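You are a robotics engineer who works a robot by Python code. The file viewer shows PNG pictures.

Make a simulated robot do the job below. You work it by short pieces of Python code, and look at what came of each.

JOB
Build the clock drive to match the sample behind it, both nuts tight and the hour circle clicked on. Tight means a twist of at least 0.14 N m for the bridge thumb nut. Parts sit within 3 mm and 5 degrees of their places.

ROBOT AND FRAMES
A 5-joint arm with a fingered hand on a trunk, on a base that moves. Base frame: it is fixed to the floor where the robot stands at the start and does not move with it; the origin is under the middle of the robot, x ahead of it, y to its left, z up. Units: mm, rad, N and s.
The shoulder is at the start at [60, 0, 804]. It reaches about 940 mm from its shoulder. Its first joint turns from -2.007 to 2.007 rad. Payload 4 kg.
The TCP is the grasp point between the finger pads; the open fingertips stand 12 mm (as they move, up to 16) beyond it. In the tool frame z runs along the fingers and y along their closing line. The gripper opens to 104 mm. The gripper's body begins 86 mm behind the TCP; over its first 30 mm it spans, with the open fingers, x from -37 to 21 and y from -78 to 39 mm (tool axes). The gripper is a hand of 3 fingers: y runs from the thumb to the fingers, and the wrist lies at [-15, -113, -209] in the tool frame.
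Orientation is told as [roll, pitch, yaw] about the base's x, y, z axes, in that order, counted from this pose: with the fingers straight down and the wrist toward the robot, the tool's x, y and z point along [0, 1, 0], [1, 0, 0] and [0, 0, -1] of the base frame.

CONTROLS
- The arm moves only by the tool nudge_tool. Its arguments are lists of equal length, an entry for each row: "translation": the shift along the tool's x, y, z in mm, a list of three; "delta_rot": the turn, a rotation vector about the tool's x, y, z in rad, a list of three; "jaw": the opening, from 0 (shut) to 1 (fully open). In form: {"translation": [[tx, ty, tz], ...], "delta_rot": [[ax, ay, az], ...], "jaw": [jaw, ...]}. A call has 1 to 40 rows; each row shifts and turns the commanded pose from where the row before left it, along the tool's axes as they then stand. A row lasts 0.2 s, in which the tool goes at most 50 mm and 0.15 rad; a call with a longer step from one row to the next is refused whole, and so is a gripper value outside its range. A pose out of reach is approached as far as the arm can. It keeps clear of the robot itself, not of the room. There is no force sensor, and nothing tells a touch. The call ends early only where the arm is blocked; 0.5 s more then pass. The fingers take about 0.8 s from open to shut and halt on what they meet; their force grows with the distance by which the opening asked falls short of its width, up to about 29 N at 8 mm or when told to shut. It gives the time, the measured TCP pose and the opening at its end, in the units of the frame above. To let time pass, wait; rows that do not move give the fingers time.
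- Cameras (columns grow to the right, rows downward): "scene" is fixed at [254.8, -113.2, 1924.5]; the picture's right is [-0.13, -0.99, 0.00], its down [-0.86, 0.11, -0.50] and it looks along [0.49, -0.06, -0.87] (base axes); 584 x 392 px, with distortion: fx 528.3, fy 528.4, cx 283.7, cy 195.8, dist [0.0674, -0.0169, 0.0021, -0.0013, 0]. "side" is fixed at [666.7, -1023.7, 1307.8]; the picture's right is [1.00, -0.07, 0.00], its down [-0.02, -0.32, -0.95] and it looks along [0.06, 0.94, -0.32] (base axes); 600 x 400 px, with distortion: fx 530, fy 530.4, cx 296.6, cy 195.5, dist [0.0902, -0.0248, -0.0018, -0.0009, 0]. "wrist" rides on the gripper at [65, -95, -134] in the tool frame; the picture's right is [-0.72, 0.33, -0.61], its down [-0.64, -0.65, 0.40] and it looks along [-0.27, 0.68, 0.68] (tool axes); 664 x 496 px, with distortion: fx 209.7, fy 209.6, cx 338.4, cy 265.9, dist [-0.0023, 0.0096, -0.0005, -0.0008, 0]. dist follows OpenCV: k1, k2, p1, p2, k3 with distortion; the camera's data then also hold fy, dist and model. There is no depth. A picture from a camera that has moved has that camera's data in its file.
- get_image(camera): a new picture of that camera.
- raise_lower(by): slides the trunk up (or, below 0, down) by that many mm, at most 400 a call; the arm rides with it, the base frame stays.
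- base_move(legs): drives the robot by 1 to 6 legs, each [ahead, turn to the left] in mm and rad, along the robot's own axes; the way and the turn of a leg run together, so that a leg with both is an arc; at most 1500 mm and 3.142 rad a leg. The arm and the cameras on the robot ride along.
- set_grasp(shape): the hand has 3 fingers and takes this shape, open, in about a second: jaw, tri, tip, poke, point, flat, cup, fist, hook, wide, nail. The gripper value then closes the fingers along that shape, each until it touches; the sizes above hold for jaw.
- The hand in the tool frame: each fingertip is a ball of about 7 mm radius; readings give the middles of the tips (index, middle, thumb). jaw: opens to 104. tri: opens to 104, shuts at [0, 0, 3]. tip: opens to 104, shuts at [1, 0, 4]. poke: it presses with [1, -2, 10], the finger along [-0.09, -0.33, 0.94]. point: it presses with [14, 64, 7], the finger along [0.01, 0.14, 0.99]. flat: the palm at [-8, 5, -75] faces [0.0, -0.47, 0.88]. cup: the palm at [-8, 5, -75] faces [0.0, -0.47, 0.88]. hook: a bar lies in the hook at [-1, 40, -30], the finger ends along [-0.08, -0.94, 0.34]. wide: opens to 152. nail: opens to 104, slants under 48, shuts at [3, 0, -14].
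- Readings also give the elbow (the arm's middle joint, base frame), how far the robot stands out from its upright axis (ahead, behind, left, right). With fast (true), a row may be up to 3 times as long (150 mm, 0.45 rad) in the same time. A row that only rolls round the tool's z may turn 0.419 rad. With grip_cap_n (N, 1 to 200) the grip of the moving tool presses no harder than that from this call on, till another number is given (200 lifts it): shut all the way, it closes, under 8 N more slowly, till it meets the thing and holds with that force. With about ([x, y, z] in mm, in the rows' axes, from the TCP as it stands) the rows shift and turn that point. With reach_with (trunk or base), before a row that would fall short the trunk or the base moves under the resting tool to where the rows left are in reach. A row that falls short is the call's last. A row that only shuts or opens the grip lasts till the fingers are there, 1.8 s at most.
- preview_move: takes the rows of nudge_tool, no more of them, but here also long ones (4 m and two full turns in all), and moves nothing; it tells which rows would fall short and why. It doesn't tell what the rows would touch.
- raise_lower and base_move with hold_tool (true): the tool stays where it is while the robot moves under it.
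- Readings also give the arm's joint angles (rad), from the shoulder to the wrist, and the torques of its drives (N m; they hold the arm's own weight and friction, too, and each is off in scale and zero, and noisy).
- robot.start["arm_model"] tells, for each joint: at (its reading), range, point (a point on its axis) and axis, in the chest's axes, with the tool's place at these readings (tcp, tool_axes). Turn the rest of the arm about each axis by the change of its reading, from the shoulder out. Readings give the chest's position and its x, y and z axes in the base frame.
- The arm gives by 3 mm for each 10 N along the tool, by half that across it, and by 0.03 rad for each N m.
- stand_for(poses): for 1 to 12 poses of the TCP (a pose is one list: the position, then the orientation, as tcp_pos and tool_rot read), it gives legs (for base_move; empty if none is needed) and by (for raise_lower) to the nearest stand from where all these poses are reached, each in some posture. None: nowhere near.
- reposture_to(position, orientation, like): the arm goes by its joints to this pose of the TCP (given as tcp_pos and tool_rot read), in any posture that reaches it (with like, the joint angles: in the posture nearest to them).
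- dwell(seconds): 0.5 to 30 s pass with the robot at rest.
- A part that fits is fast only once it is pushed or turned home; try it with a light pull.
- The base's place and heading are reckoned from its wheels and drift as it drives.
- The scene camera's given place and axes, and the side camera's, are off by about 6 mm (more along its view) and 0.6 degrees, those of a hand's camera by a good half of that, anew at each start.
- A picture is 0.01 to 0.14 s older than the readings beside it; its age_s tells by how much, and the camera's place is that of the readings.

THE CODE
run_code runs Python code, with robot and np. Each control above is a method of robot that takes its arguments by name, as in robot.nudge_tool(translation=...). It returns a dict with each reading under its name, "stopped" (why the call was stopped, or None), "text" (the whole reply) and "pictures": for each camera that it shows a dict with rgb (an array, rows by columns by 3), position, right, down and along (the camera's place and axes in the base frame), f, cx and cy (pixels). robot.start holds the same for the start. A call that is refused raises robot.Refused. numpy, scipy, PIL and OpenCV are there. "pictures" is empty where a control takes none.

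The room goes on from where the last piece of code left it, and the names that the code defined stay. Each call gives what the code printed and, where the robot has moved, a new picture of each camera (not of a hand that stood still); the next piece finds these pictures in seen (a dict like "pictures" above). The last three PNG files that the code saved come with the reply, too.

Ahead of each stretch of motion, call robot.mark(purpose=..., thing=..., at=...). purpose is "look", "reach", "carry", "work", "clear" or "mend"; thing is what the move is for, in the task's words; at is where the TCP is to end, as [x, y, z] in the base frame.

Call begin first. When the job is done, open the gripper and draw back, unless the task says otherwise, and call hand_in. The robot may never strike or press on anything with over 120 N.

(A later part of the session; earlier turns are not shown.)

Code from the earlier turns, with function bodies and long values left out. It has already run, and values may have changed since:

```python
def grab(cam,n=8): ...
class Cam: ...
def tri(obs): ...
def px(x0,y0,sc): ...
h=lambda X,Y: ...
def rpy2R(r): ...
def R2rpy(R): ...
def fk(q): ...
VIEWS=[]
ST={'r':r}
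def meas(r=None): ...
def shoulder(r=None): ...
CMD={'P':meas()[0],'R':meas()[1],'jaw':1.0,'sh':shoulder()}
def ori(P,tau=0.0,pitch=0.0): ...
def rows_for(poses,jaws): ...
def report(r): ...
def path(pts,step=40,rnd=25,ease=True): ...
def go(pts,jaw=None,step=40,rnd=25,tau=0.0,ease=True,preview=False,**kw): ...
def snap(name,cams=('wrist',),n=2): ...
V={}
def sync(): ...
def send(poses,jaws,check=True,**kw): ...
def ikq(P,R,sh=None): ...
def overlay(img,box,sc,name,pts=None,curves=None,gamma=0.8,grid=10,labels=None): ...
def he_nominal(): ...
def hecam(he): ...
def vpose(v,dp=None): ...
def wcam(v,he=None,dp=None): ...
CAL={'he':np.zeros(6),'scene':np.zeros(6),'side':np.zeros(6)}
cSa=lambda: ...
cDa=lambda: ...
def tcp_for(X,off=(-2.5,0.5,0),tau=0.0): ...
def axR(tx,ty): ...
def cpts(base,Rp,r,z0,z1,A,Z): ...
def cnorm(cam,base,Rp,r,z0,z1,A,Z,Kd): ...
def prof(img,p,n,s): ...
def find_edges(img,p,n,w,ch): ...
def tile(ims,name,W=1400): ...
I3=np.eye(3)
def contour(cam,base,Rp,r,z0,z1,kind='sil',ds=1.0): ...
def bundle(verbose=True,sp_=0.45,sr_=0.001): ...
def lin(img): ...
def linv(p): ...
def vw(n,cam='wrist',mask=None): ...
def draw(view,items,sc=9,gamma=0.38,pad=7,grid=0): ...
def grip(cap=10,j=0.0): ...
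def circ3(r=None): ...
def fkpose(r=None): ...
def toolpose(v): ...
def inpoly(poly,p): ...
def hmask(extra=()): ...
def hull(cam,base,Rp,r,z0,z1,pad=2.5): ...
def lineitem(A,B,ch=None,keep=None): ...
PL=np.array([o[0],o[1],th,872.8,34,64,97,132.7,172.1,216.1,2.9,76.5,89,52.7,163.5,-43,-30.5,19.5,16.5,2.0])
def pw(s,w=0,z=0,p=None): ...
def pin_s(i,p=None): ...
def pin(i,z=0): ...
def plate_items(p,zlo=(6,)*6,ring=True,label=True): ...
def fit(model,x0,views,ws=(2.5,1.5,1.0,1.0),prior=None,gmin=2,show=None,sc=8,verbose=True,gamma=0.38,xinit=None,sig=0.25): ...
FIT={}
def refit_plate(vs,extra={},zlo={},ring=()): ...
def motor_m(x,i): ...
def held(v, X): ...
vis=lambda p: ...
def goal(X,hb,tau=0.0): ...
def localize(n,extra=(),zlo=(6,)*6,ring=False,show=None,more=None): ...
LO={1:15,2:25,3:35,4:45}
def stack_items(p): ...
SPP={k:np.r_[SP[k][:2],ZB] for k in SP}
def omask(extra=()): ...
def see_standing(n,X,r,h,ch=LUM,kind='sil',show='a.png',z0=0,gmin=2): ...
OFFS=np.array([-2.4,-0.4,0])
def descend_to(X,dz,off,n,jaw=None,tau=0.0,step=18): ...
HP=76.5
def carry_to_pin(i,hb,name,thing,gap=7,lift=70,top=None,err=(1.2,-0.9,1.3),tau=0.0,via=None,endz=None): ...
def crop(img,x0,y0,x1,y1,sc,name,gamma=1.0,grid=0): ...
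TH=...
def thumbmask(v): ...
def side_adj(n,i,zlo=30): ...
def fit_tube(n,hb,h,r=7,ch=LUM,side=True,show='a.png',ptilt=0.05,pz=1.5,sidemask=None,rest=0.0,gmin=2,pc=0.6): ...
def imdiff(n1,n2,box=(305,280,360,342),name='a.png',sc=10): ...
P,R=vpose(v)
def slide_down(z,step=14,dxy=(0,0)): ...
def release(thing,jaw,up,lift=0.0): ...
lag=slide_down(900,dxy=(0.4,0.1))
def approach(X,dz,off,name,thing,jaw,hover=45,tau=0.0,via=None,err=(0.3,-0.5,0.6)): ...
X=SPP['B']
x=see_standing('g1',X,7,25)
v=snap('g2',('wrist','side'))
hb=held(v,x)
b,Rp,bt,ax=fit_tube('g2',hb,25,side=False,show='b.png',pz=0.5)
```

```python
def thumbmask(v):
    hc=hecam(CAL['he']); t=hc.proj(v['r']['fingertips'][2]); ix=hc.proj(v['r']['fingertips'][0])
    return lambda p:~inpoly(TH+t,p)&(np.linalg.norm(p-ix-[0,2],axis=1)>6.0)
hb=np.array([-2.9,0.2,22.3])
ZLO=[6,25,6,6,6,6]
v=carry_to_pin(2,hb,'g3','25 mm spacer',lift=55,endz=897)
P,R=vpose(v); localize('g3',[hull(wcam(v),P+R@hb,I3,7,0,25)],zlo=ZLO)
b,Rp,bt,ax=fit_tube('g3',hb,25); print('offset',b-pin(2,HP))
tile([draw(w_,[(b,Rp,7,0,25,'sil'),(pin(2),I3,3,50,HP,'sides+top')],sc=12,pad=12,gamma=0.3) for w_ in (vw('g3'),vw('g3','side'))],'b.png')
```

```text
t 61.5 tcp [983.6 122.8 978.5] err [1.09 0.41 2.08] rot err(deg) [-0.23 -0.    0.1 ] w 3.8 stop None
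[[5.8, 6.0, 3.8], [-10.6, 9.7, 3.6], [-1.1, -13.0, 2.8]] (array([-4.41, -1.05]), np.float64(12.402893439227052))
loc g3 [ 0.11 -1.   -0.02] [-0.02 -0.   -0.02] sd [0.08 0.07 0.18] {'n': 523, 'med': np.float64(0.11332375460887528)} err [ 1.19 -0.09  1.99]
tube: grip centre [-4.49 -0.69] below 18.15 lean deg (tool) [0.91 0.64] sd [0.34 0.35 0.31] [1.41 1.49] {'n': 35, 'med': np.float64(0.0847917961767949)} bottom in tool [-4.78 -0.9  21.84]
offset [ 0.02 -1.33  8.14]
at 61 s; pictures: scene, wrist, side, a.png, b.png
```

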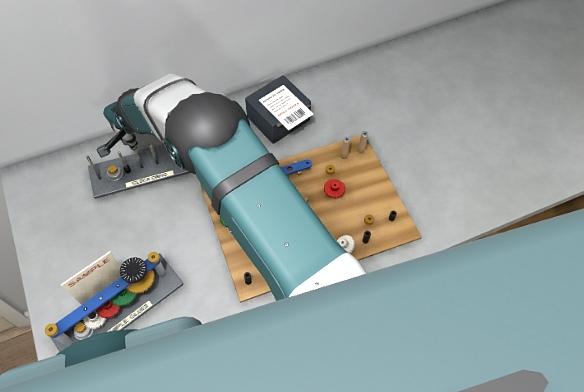

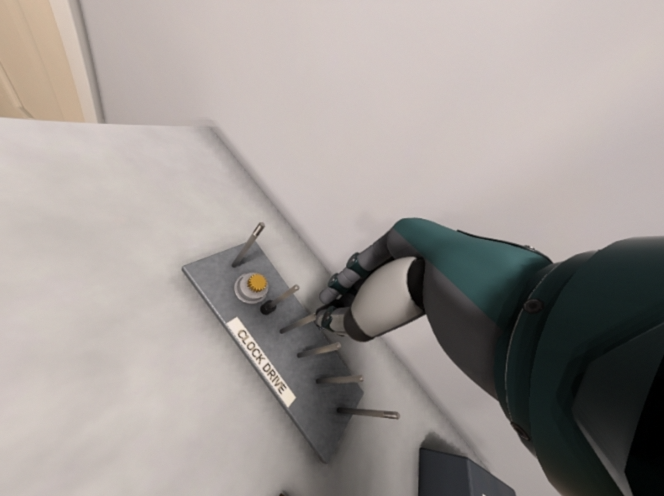

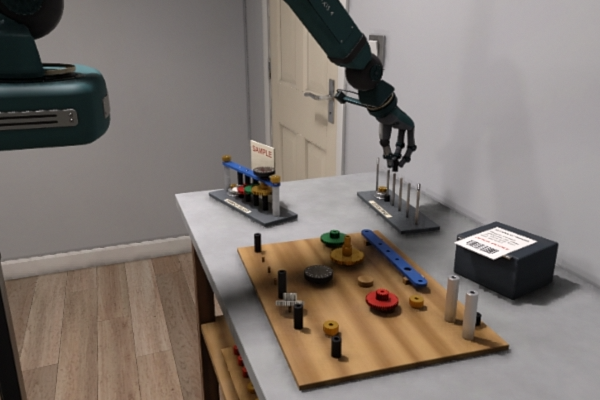

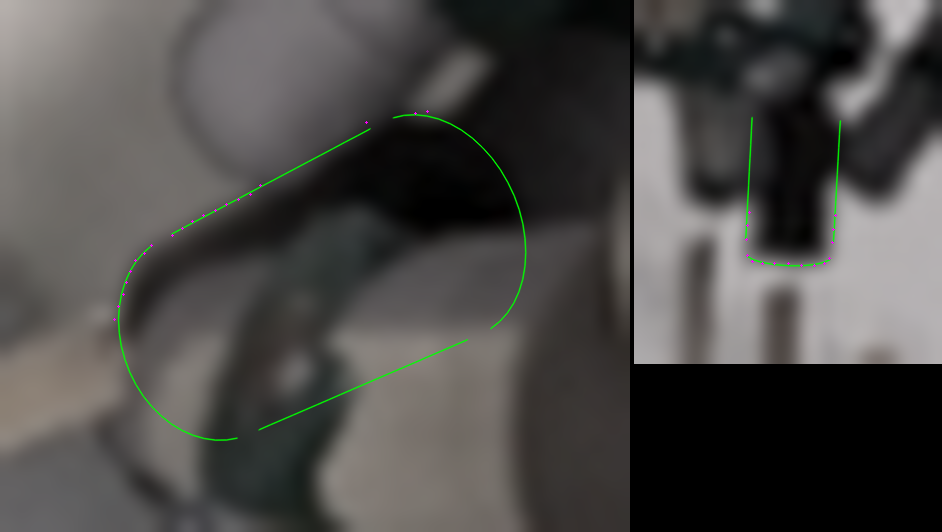

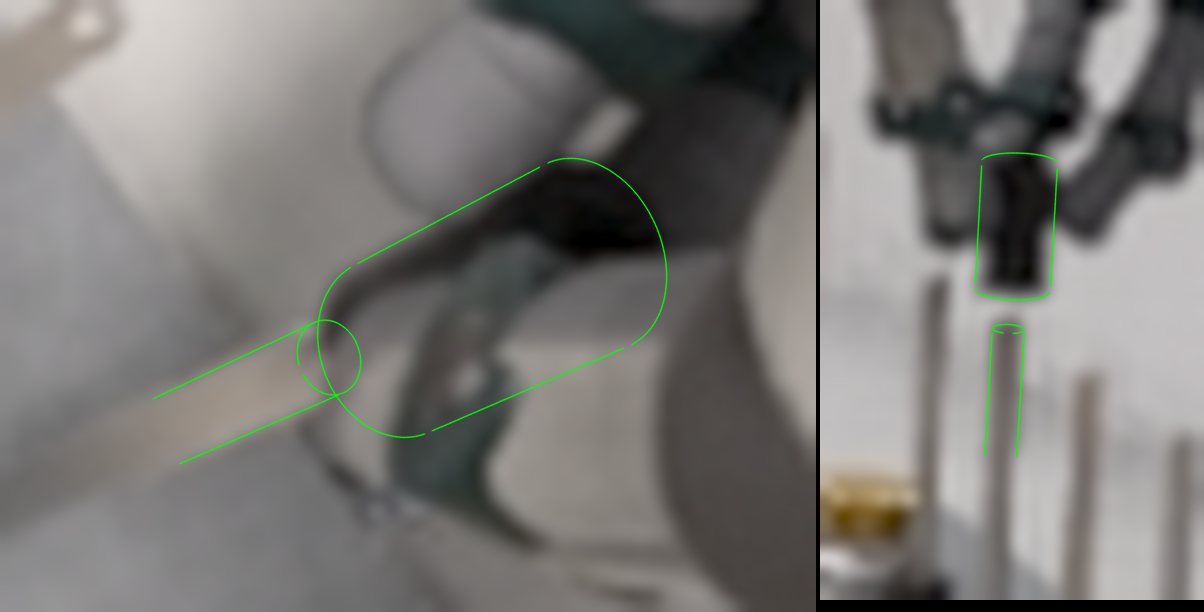

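```python
def thread(b,i,name,eng=6,top=None,step=3.5,cams=('wrist','side')):
    d=pin(i,HP if top is None else top)-b; P=CMD['P']+[d[0],d[1],0]
    go([P+[0,0,0.45*d[2]],P+[0,0,d[2]-eng]],step=step,rnd=1,ease=False)
    return snap(name,cams)
v=thread(b,2,'g4')
P,R=vpose(v); localize('g4',[hull(wcam(v),P+R@bt,I3,7,0,25)],zlo=ZLO)
b2,Rp,bt2,ax=fit_tube('g4',bt,25,show='b.png'); print('offset',b2-pin(2,HP))
imdiff('g3','g4')
```

```text
t 62.9 tcp [984.3 124.  964.1] err [1.81 0.28 1.82] rot err(deg) [-0.23  0.11  0.08] w 5.1 stop None
loc g4 [ 0.09 -0.65  0.19] [-0.01 -0.   -0.07] sd [0.07 0.06 0.16] {'n': 526, 'med': np.float64(0.1027397485664463)} err [ 1.73 -0.26  2.26]
tube: grip centre [-4.13 -0.76] below 17.84 lean deg (tool) [1.9  1.49] sd [0.33 0.34 0.4 ] [1.41 1.55] {'n': 35, 'med': np.float64(0.09416982391961329)} bottom in tool [-4.72 -1.22 21.52]
offset [ 0.21 -0.24 -5.42]
at 63 s; pictures: scene, wrist, side, b.png, a.png
```

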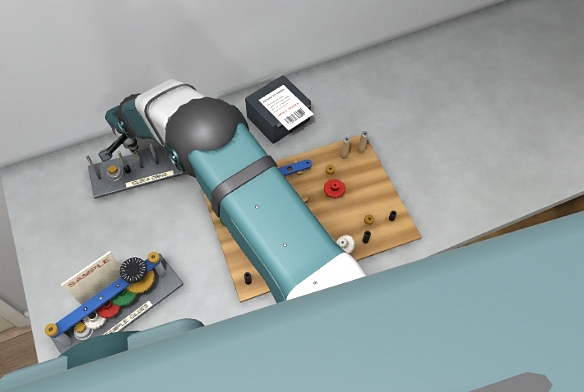

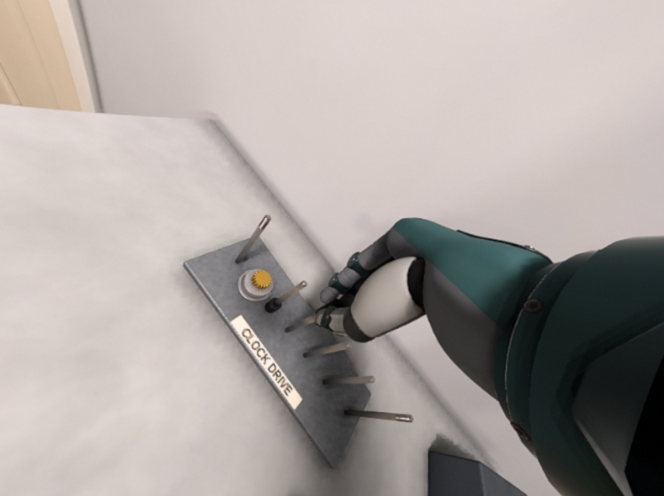

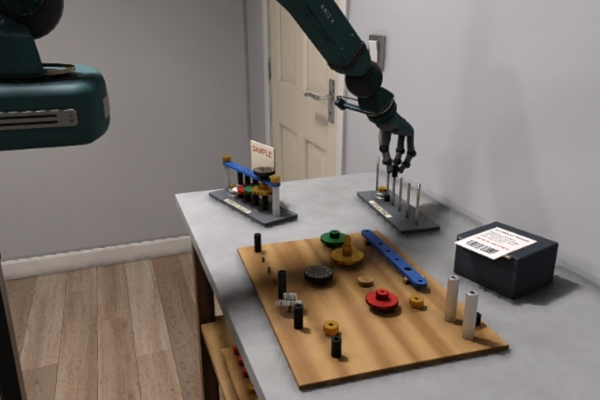

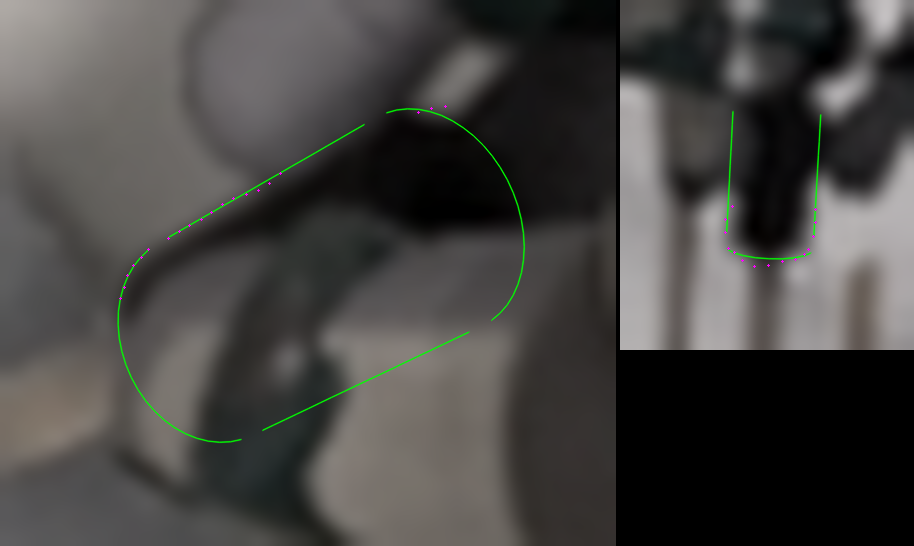

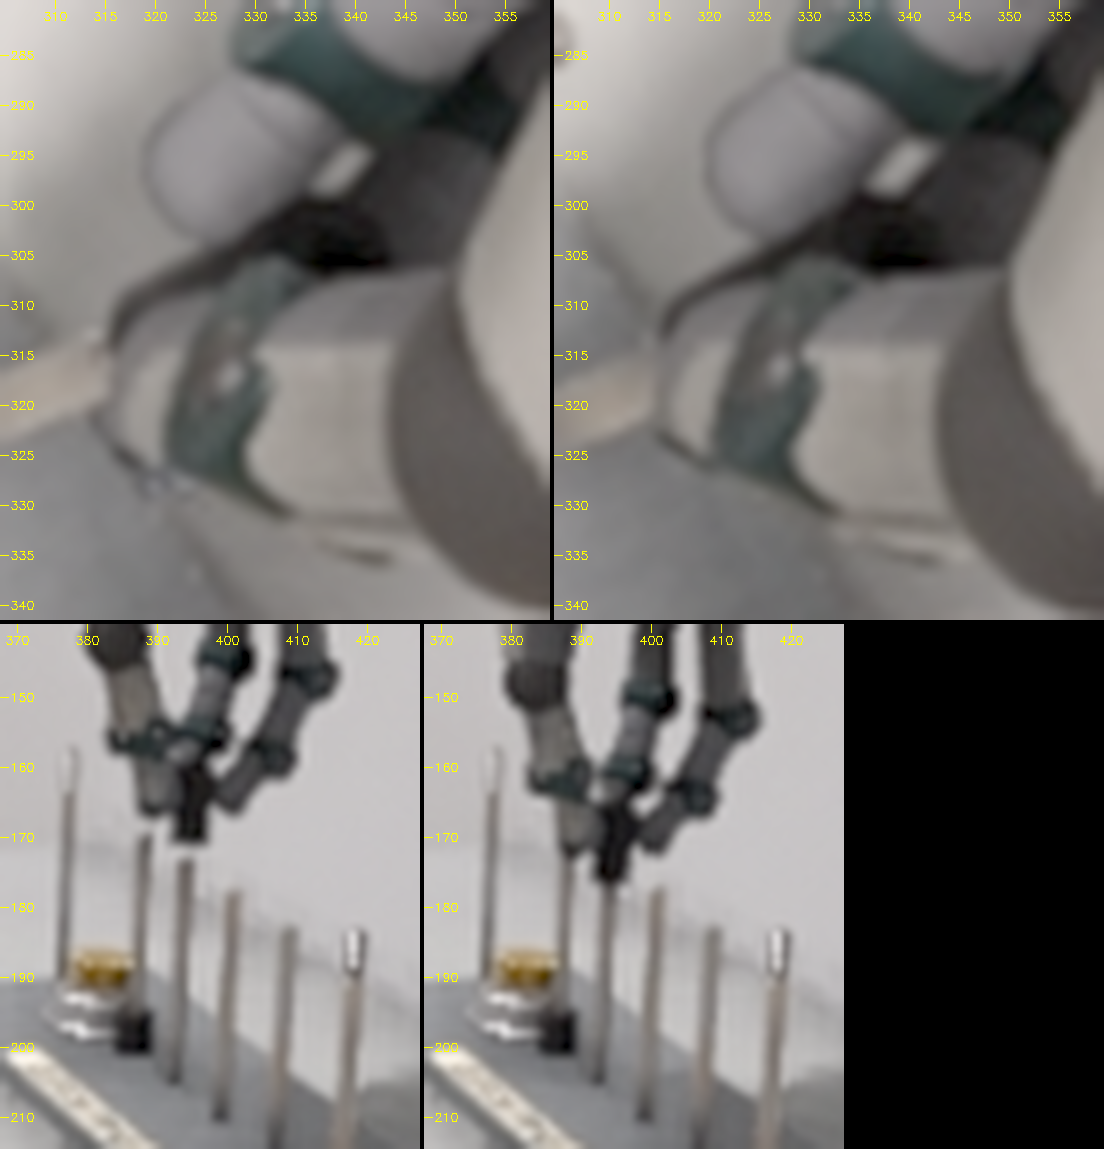

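```python
lag=slide_down(896.5); print('lag',lag)
assert lag<2.5
release('25 mm spacer',0.26,90)
X=SPP['D']; P=CMD['P']
approach(X,32.8,OFFS,'h1','35 mm spacer',0.28,via=[P+[0,0,100],np.r_[X[:2]+[35,70],985]])
x=see_standing('h1',X,7,35)
s_=grab('side',2); tile([draw((cDa(),lin(s_['avg'])),[(pin(i),I3,7,0,LO[i],'sil+topnear') for i in (1,2)],sc=10,pad=20,gamma=0.3)],'b.png')
```

```text
t 64.6 tcp [983.3 123.9 895.2] err [0.81 0.18 0.96] rot err(deg) [-0.11  0.11  0.08] w 5.0 stop None
lag -1.2999999999999545
t 70.7 tcp [ 729.2 -358.7  947.3] err [1.17 0.07 1.9 ] rot err(deg) [-0.    0.23  0.18] w 25.7 stop None
err [ 1.64 -0.07  0.66]
seen [ 727.36 -361.97  868.18] vs known [ 0.26 -0.59 -0.02] sd [0.15 0.19 0.34] {'n': 57, 'med': np.float64(0.09124485723542997)}
at 71 s; pictures: scene, wrist, side, a.png, b.png
```

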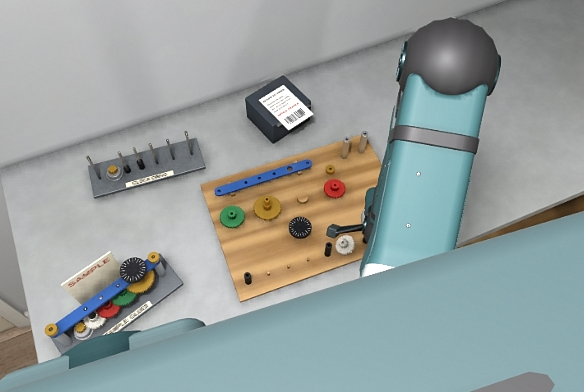

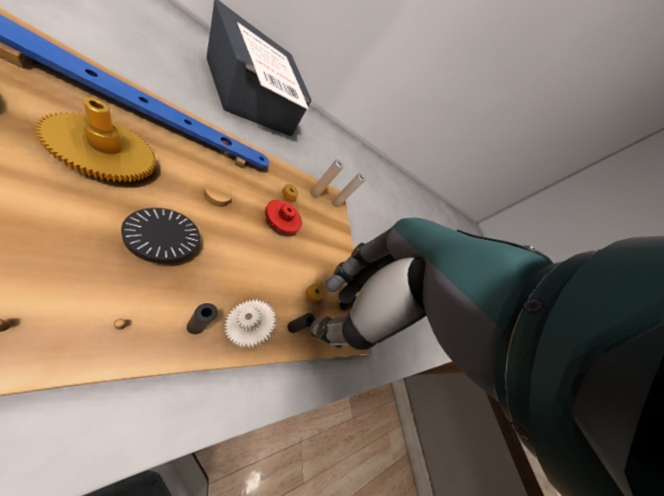

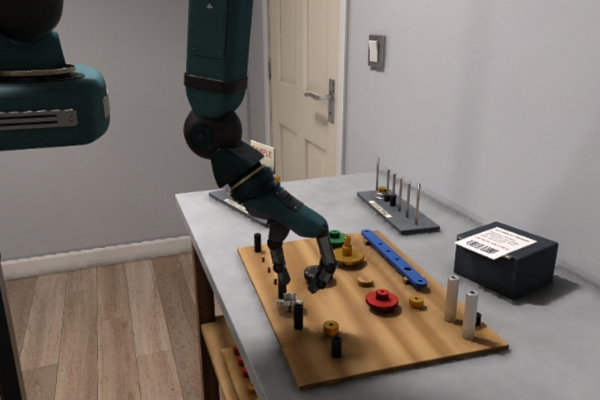

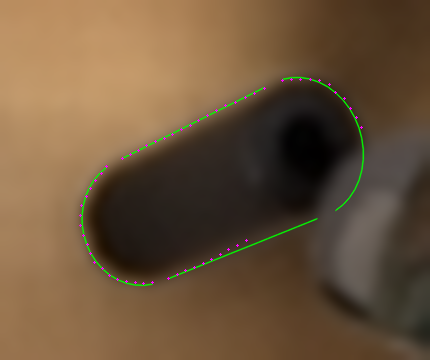

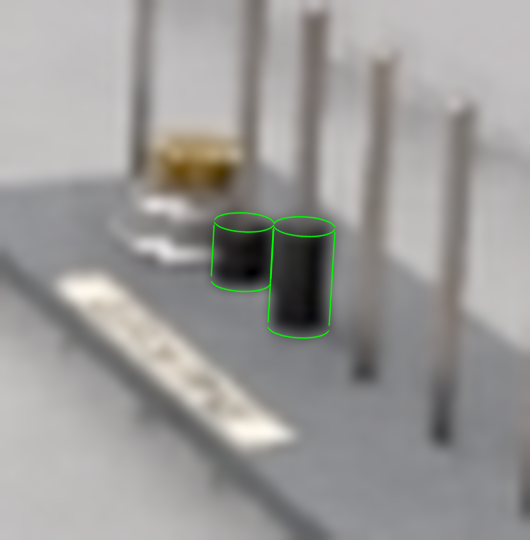

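```python
OFFS=np.array([-2.6,-0.2,0])
descend_to(x,32.8,OFFS,'h1',jaw=0.24)
grip(5); print(circ3())
v=snap('h2',('wrist',)); hb=held(v,x); print('part in tool',hb)
assert 2<ST['r']['gripper_width']<13
hb=np.array([-2.8,0,hb[2]])
ZLO=[6,25,35,6,6,6]
_carry=carry_to_pin
def lift_off(thing,at,dz=16):
    robot.mark(purpose='carry',thing=thing,at=[float(a) for a in at])
    go([CMD['P']+[0,0,dz]],step=6,ease=False,quiet=True)
lift_off('35 mm spacer',pin(3,34).round())
v=carry_to_pin(3,hb,'h3','35 mm spacer',lift=50,endz=906)
P,R=vpose(v); localize('h3',[hull(wcam(v),P+R@hb,I3,7,0,35)],zlo=ZLO)
b,Rp,bt,ax=fit_tube('h3',hb,35); print('offset',b-pin(3,HP))
```

```text
t 71.9 tcp [ 727.2 -359.8  901.4] err [ 0.37 -0.26  1.08] rot err(deg) [ 0.06 -0.06  0.13] w 24.2 stop None
t 73.4 tcp [ 727.1 -359.7  901.7] err [ 0.27 -0.16  1.38] rot err(deg) [-0.06 -0.06  0.13] w 3.2 stop None
[[6.3, 8.7, 4.7], [-10.3, 9.2, 3.5], [0.0, -12.5, 2.7]]
(array([-2.28, -0.29]), np.float64(12.423774447133965))
part in tool [-1.76  0.56 33.24]
t 78.6 tcp [990.3  84.3 986.5] err [ 1.04 -2.73 -0.86] rot err(deg) [-0.   -0.23 -0.05] w 2.9 stop None
[[5.8, 9.3, 5.5], [-11.4, 8.3, 4.0], [-0.5, -12.2, 2.6]] (array([-2.29, -0.  ]), np.float64(12.32739344405632))
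loc h3 [ 0.19 -0.57  0.05] [-0.01 -0.01 -0.04] sd [0.09 0.08 0.21] {'n': 457, 'med': np.float64(0.12221227751125718)} err [ 0.68 -2.57 -0.98]
tube: grip centre [-2.83  0.61] below 28.4 lean deg (tool) [0.86 2.4 ] sd [0.26 0.3  0.29] [0.7  0.72] {'n': 65, 'med': np.float64(0.09004513327516712)} bottom in tool [-3.25 -0.58 32.07]
offset [-0.77 -2.48  5.9 ]
at 79 s; pictures: scene, wrist, side, a.png
```

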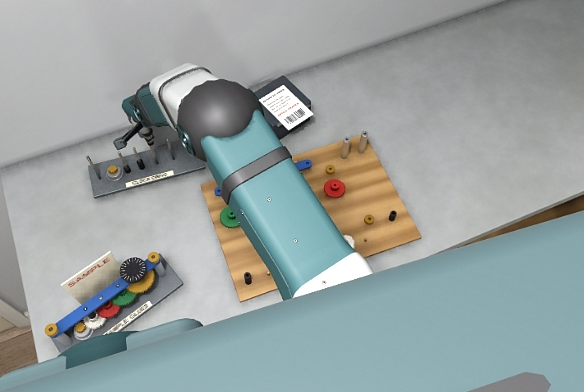

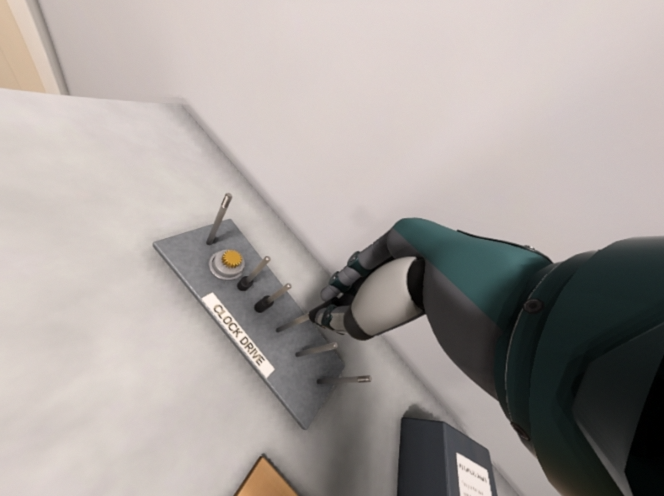

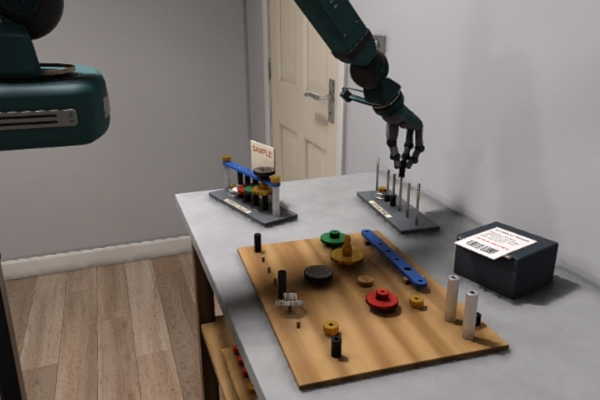

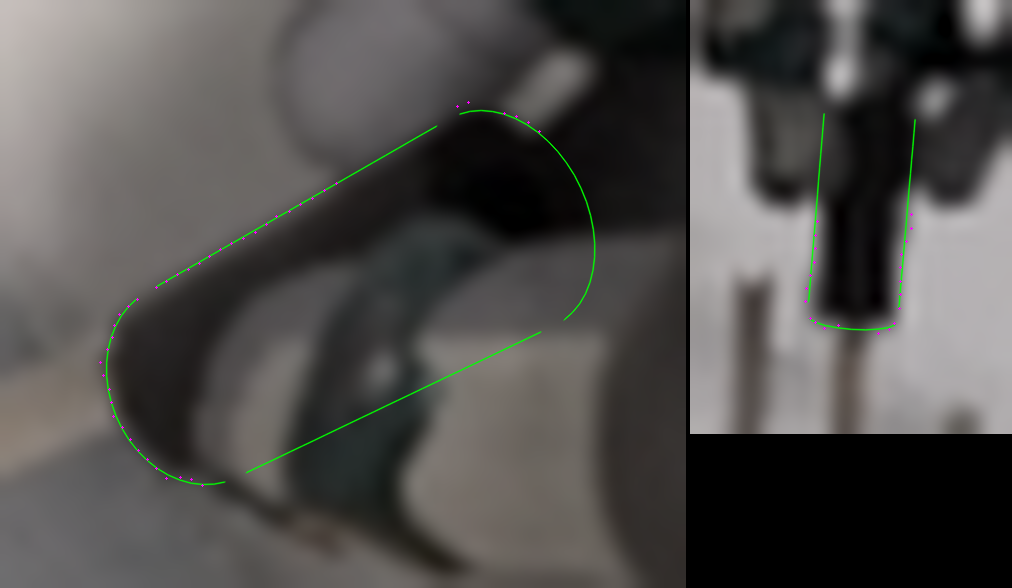

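```python
def go(pts,jaw=None,step=40,rnd=25,tau=0.0,pitch=0.0,ease=True,preview=False,tfrac=1.0,**kw):
    if np.ndim(pts[0])==0: pts=[pts]
    ps=path(pts,step,rnd,ease); j0=CMD['jaw']; j1=j0 if jaw is None else jaw
    t0=CMD.get('tau',0.0); p0=CMD.get('pitch',0.0); n=len(ps)
    if tau=='keep': tau,pitch=t0,p0
    s=np.cumsum([np.linalg.norm(a-b) for a,b in zip(ps,[CMD['P']]+ps[:-1])]); u=np.minimum(1,s/max(s[-1],1e-9)/tfrac) if s[-1]>1e-6 else np.ones(n)
    poses=[(p,ori(p,t0+(tau-t0)*u[i],p0+(pitch-p0)*u[i])) for i,p in enumerate(ps)]
    jaws=[j0+(j1-j0)*min(1,(i+1)/max(1,0.7*n)) for i in range(n)]
    if preview: return robot.preview_move(**rows_for(poses,jaws))
    r=send(poses,jaws,**kw); CMD['tau']=tau; CMD['pitch']=pitch
    return r
def tcp_for(X,off=(-2.5,0.5,0),tau=0.0,pitch=0.0):
    P=np.array(X,float)
    for i in range(4): P=np.array(X,float)-ori(P,tau,pitch)@np.array(off,float)
    return P
def aim(n,bt,X,tau,pitch):
    """commanded TCP that brings tool point bt (seen in view n) to X"""
    P,R=vpose(V[n]); e=P+R@bt-(CMD['P']+CMD['R']@bt)
    return tcp_for(X-e,bt,tau,pitch)
def upright(n,ax,k=1.0):
    """tau,pitch that stand the held axis upright"""
    P,R=vpose(V[n]); a=CMD['R'].T@(R@ax)
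    return k*a[0]/-a[2]+(1-k)*CMD.get('tau',0),-k*a[1]/-a[2]+(1-k)*CMD.get('pitch',0)
def thread(n,bt,ax,X,name,eng=6,step=3.5,k=0.8,cams=('wrist','side'),pre=2.5):
    tau,pitch=upright(n,ax,k); G=aim(n,bt,X,tau,pitch)
    A=G+[0,0,pre]; E=G+[0,0,-eng]; l1=np.linalg.norm(A-CMD['P']); 
    n1=max(2,int(np.ceil(l1/step)),int(np.ceil(abs(tau-CMD.get('tau',0))/0.03))); n2=int(np.ceil((pre+eng)/step))
    t0,p0=CMD.get('tau',0),CMD.get('pitch',0); B0=CMD['P']+CMD['R']@bt; B1=A+ori(A,tau,pitch)@bt; poses=[]
    for u in np.linspace(0,1,n1+1)[1:]:
        t,p=t0+(tau-t0)*u,p0+(pitch-p0)*u; P=tcp_for(B0+(B1-B0)*u,bt,t,p); poses.append((P,ori(P,t,p)))
    for u in np.linspace(0,1,n2+1)[1:]: P=A+(E-A)*u; poses.append((P,ori(P,tau,pitch)))
    send(poses,[CMD['jaw']]*len(poses)); CMD['tau'],CMD['pitch']=tau,pitch
    return snap(name,cams)
def slide_down(z,step=14,dxy=(0,0)):
    e=vpose(VIEWS[-1])[0]-CMD['P']; P=CMD['P'].copy(); P[2]=z-e[2]; P[:2]+=dxy
    r=go([P],step=step,tau='keep'); return meas()[0][2]-z
v=thread('h3',bt,ax,pin(3,HP),'h4')
P,R=vpose(v); localize('h4',[hull(wcam(v),P+R@bt,I3,7,0,35)],zlo=ZLO)
b2,Rp,bt2,ax2=fit_tube('h4',bt,35,show='b.png'); print('offset',b2-pin(3,HP),'lean world',np.degrees(Rp[:2,2]))
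imdiff('h3','h4')
```

```text
t 80.1 tcp [989.1  87.9 975.7] err [-0.23 -0.71  0.19] rot err(deg) [ 0.1  -0.1  -0.01] w 3.1 stop None
loc h4 [ 0.12 -0.9   0.13] [-0.03 -0.02 -0.04] sd [0.08 0.07 0.17] {'n': 497, 'med': np.float64(0.11074505725847746)} err [ 0.26 -1.07  0.48]
tube: grip centre [-2.62  0.39] below 28.15 lean deg (tool) [4.86 2.89] sd [0.24 0.3  0.32] [0.66 0.73] {'n': 65, 'med': np.float64(0.13478014736411698)} bottom in tool [-4.99 -1.02 31.72]
offset [-0.15 -0.22 -4.23] lean world [-0.82  4.15]
at 80 s; pictures: scene, wrist, side, b.png, a.png
```

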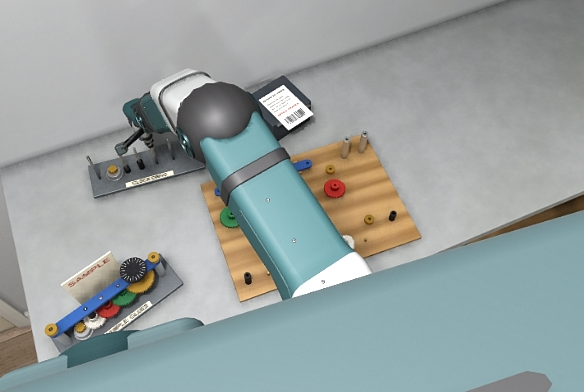

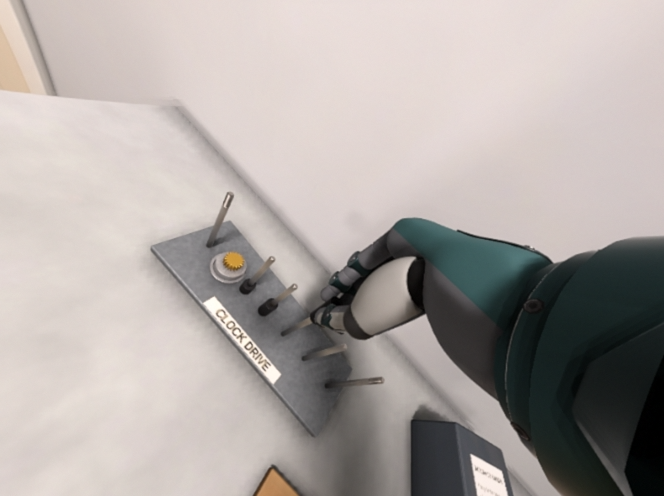

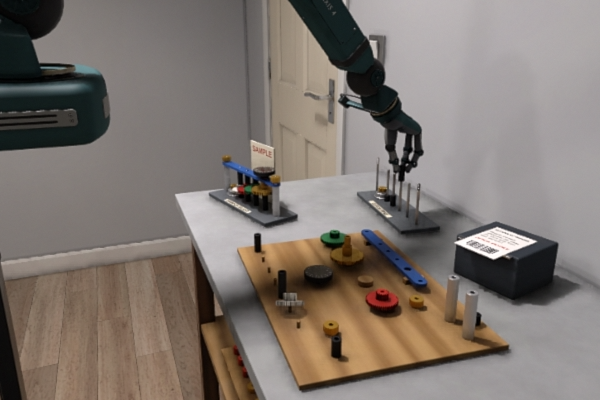

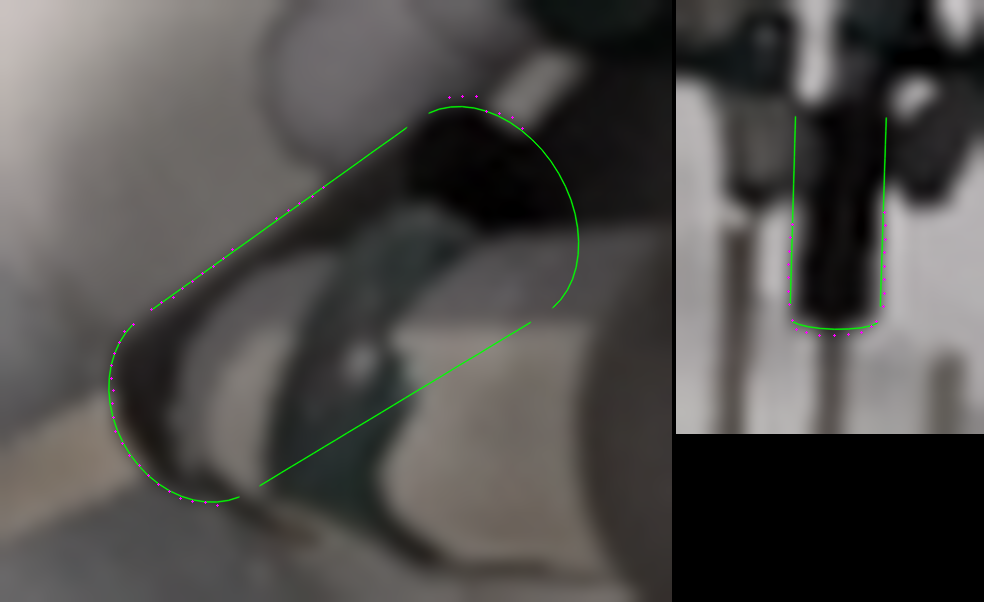

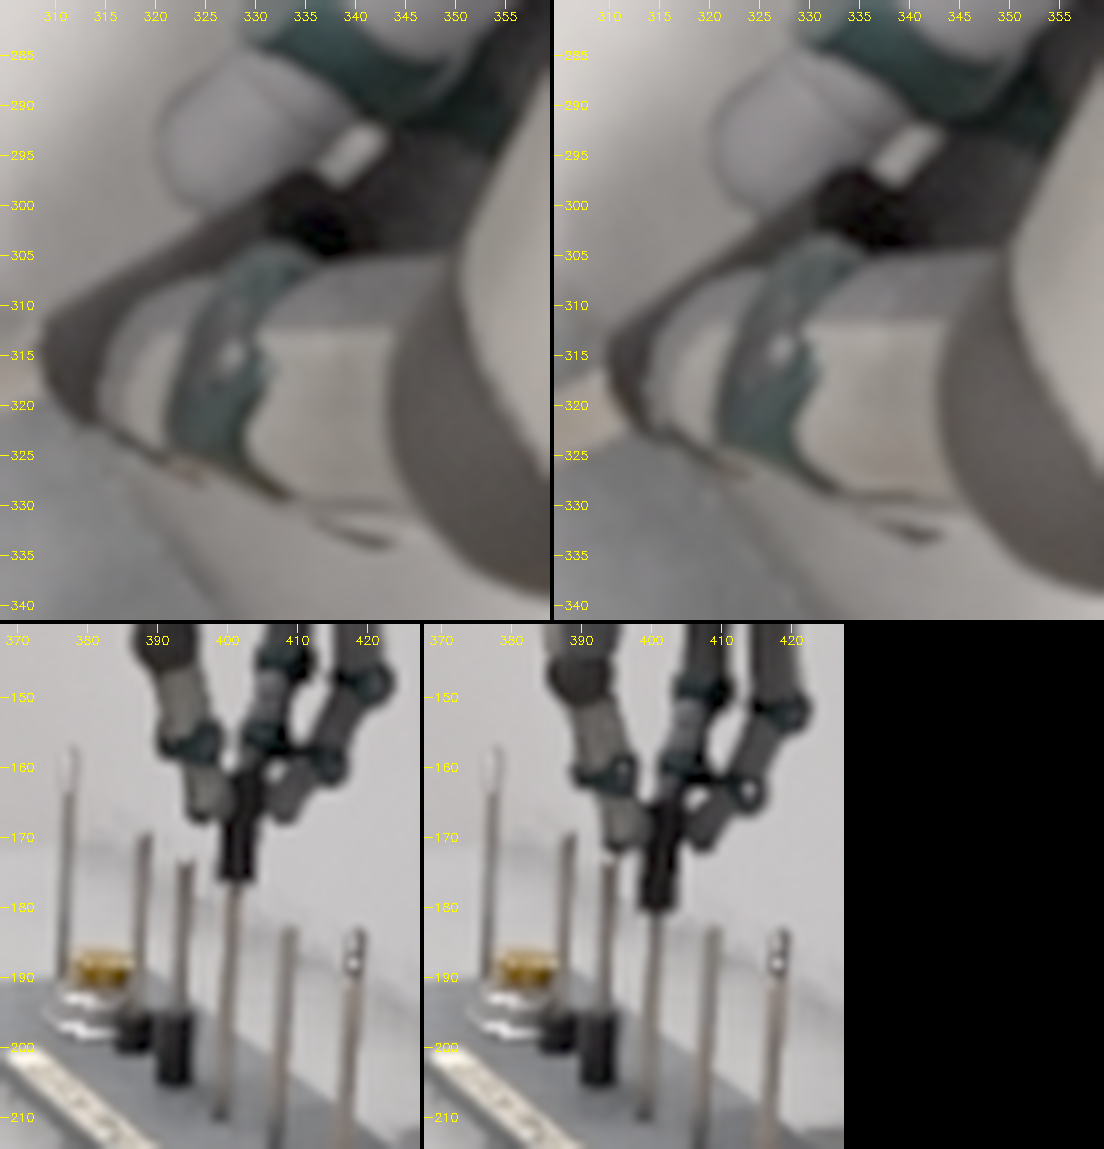

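```python
P,R=vpose(V['h4']); gc=P+R@(bt2+ax2*28.15); d=(pin(3)-gc)[:2]; print(d)
go([CMD['P']+[d[0],d[1],-2],CMD['P']+[d[0],d[1],-14]],step=3.5,rnd=1,ease=False,tau='keep')
v=snap('h5',('wrist','side'))
P,R=vpose(v); localize('h5',[hull(wcam(v),P+R@bt,I3,7,0,35)],zlo=ZLO)
b2,Rp,bt2,ax2=fit_tube('h5',bt,35,show='b.png'); print('offset',b2-pin(3,HP),'lean world',np.degrees(Rp[:2,2]))
assert b2[2]<pin(3,HP)[2]-13
lag=slide_down(872+bt2[2]+2.5); print('lag',lag)
```

```text
[ 0.55 -1.81]
t 81.3 tcp [989.2  86.8 960.8] err [-0.68  0.   -0.71] rot err(deg) [-0.13  0.01  0.06] w 2.7 stop None
loc h5 [ 0.71 -0.54  0.17] [-0.02 -0.   -0.01] sd [0.06 0.06 0.15] {'n': 505, 'med': np.float64(0.11463915443802188)} err [ 0.11 -0.47  0.2 ]
tube: grip centre [-2.8   0.42] below 28.44 lean deg (tool) [2.45 2.93] sd [0.25 0.27 0.27] [0.72 0.65] {'n': 68, 'med': np.float64(0.0956312415925124)} bottom in tool [-4.01 -1.02 32.08]
offset [ -0.12  -0.44 -18.87] lean world [0.15 1.81]
t 83.0 tcp [989.4  86.9 908.6] err [-0.48  0.1   2.22] rot err(deg) [-0.13  0.01  0.06] w 2.7 stop None
lag 2.022964192021618
at 83 s; pictures: scene, wrist, side, b.png
```

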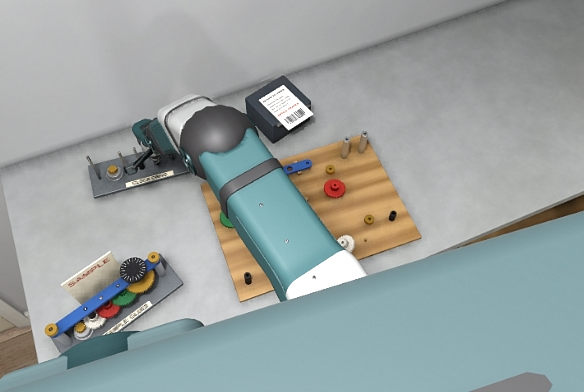

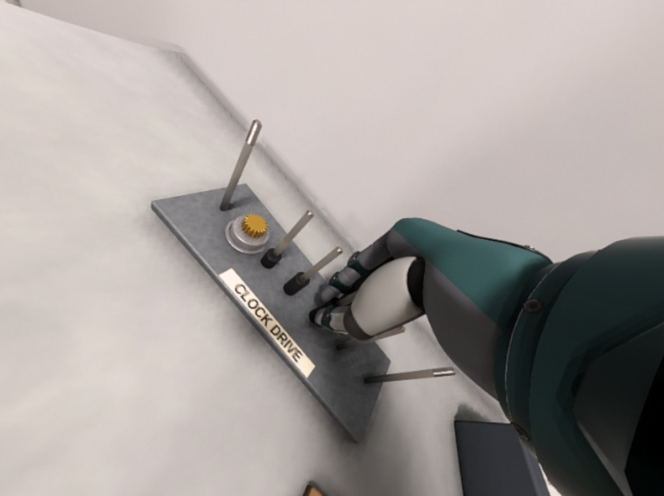

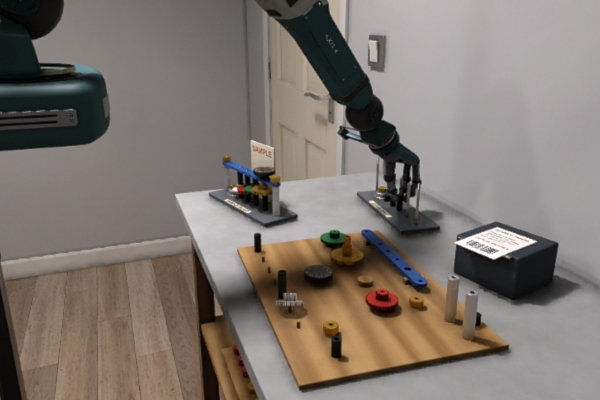

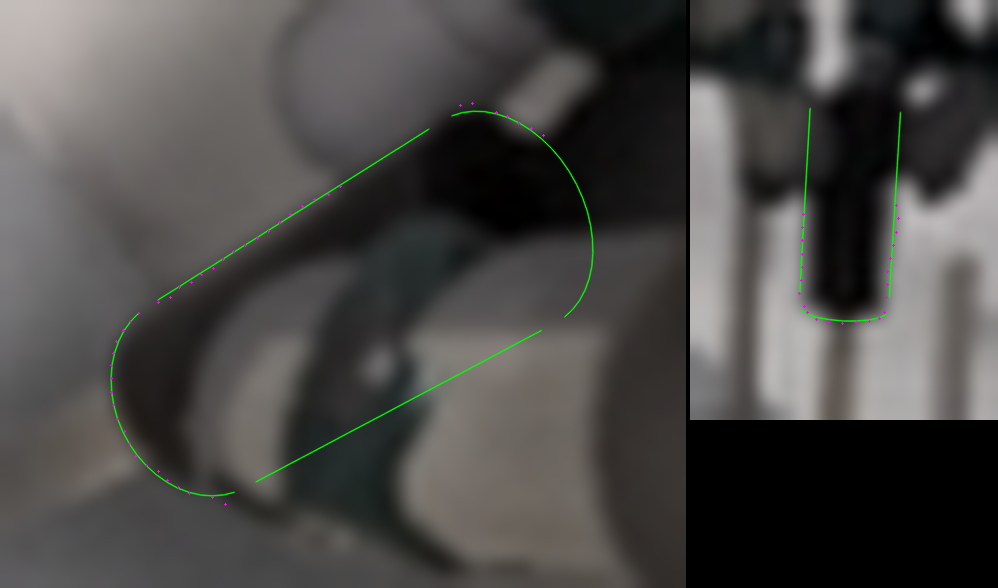

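```python
def release(thing,jaw,up,lift=0.0):
    P=CMD['P']; robot.mark(purpose='clear',thing=thing,at=(P+[0,0,up]).round().tolist())
    send([(P+[0,0,lift*.5],CMD['R']),(P+[0,0,lift],CMD['R']),(P+[0,0,lift],CMD['R'])],[jaw*0.6,jaw,jaw],check=False,quiet=True)
release('35 mm spacer',0.26,90)
X=SPP['C']; P=CMD['P']
approach(X,42.8,OFFS,'i1','45 mm spacer',0.28,hover=38,via=[P+[0,0,92],np.r_[X[:2]+[70,50],985]])
x=see_standing('i1',X,7,45)
s_=grab('side',2); tile([draw((cDa(),lin(s_['avg'])),[(pin(i),I3,7,0,LO[i],'sil+topnear') for i in (1,2,3)],sc=10,pad=20,gamma=0.3)],'b.png')
```

```text
t 88.2 tcp [ 708.3 -270.2  949.6] err [0.21 0.43 1.2 ] rot err(deg) [-0.06  0.11  0.14] w 29.7 stop None
err [0.1  0.36 0.34]
seen [ 708.61 -274.14  868.21] vs known [ 0.78 -0.46  0.01] sd [0.18 0.16 0.33] {'n': 57, 'med': np.float64(0.049076961085675816)}
at 88 s; pictures: scene, wrist, side, a.png, b.png
```

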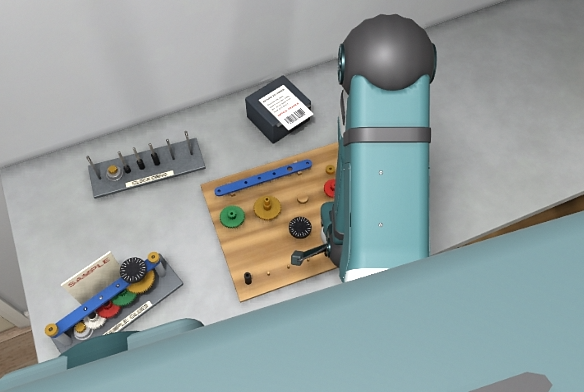

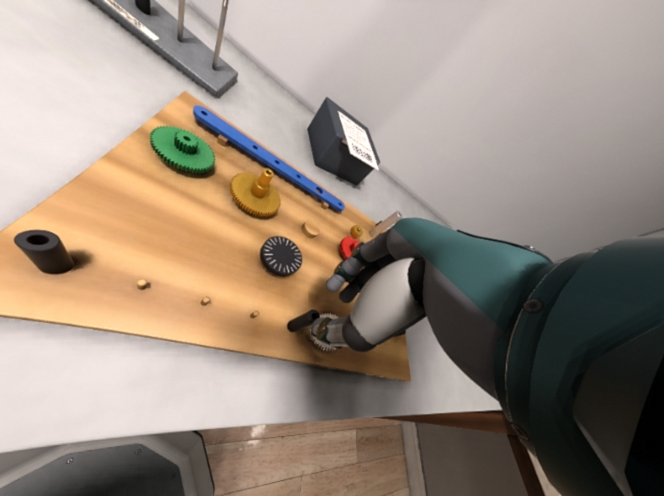

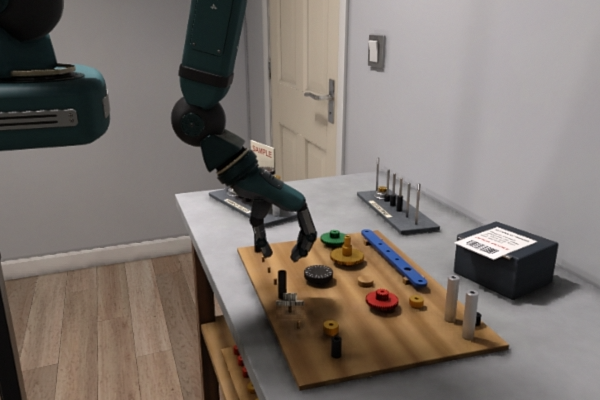

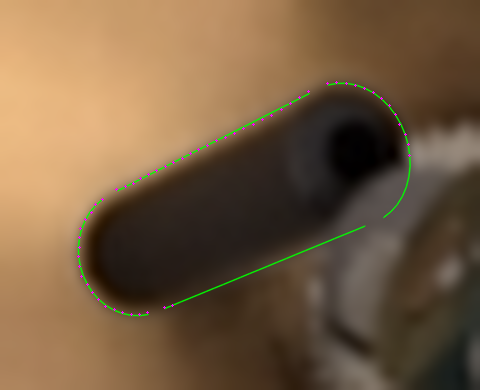

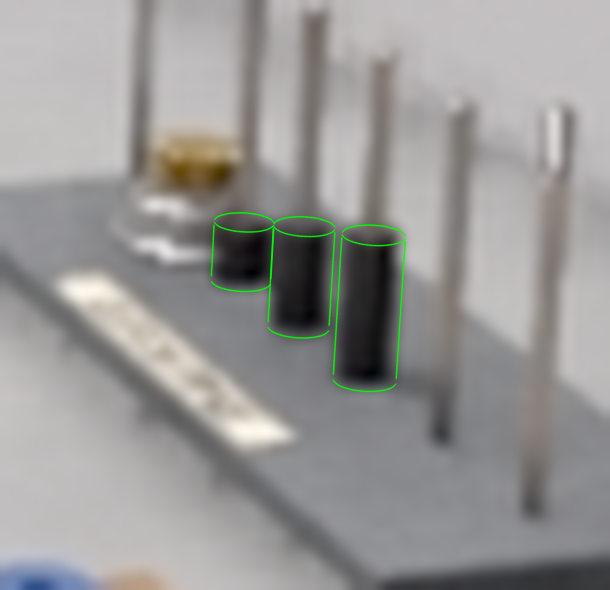

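```python
descend_to(x,42.0,OFFS,'i1',jaw=0.24)
grip(5); print(circ3())
v=snap('i2',('wrist',)); hb=held(v,x); print('part in tool',hb)
assert 1<ST['r']['gripper_width']<13
hb=np.array([-2.9,-0.2,hb[2]-0.8])
ZLO=[6,25,35,45,6,6]
def carry_to_pin(i,hb,name,thing,gap=8,lift=70,top=None,err=(0.7,-1.0,1.0),tau=0.0,pitch=0.0,via=None,endz=None,peg=0,clear=12,cams=('wrist','side')):
    top=HP if top is None else top
    G=tcp_for(pin(i,top+gap),hb,tau,pitch)-np.array(err); P=CMD['P']
    robot.mark(purpose='carry',thing=thing,at=(G+[0,0,-30] if endz is None else np.r_[G[:2],endz]).round().tolist())
    zc=max(G[2]+18,PL[3]+90+hb[2]+clear)
    d=(G-P)[:2]; d/=np.linalg.norm(d); poses=[]
    t0,p0=CMD.get('tau',0),CMD.get('pitch',0)
    if peg:
        for u in np.linspace(0,1,int(np.ceil(peg/5.5))+1)[1:]: q=P+[0,0,peg*u]; poses.append((q,ori(q,t0,p0)))
    keep=CMD['P']; CMD['P']=P+[0,0,peg]
    ps=path([P+[0,0,lift]]+[np.array(q,float) for q in (via or [])]+[np.r_[G[:2]-20*d,zc],G+[0,0,4]],38,40)+[G+[0,0,1],G]; CMD['P']=keep
    for k,q in enumerate(ps): u=min(1,(k+1)/(0.6*len(ps))); poses.append((q,ori(q,t0+(tau-t0)*u,p0+(pitch-p0)*u)))
    send(poses,[CMD['jaw']]*len(poses)); CMD['tau'],CMD['pitch']=tau,pitch
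    v=snap(name,cams); print(v['r']['fingertips'],circ3()); return v
v=carry_to_pin(4,hb,'i3','45 mm spacer',lift=38,via=[[775,-222,1000]],endz=916,peg=16)
P,R=vpose(v); localize('i3',[hull(wcam(v),P+R@hb,I3,7,0,45)],zlo=ZLO)
b,Rp,bt,ax=fit_tube('i3',hb,45); print('offset',b-pin(4,HP))
```

```text
t 89.6 tcp [ 708.5 -271.   911.2] err [-0.57  0.95  1.33] rot err(deg) [-0.06  0.11 -0.06] w 26.5 stop None
t 90.9 tcp [ 708.3 -271.   911.7] err [-0.77  0.95  1.83] rot err(deg) [-0.06  0.11 -0.06] w 6.9 stop None
[[5.8, 7.7, 4.0], [-10.7, 10.2, 3.8], [-1.0, -13.4, 3.2]]
(array([-3.93, -0.81]), np.float64(12.925821090023843))
part in tool [-3.61  1.41 42.7 ]
t 95.3 tcp [996.   49.5 998.4] err [-0.98  0.51  1.08] rot err(deg) [-0.06  0.   -0.05] w 4.4 stop None
[[6.1, 7.2, 4.5], [-10.8, 8.9, 4.5], [-0.2, -11.5, 3.1]] (array([-3.17, -0.09]), np.float64(11.791203694463562))
loc i3 [ 0.04 -0.59 -0.47] [-0.03 -0.   -0.02] sd [0.11 0.1  0.23] {'n': 410, 'med': np.float64(0.12120216444107057)} err [-0.   -0.6   0.27]
tube: grip centre [-4.51 -0.04] below 38.52 lean deg (tool) [ 1.06 -0.24] sd [0.28 0.26 0.27] [0.55 0.52] {'n': 81, 'med': np.float64(0.08380235741172577)} bottom in tool [-5.23  0.12 42.21]
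offset [ 0.6  -1.63  6.97]
at 95 s; pictures: scene, wrist, side, a.png
```

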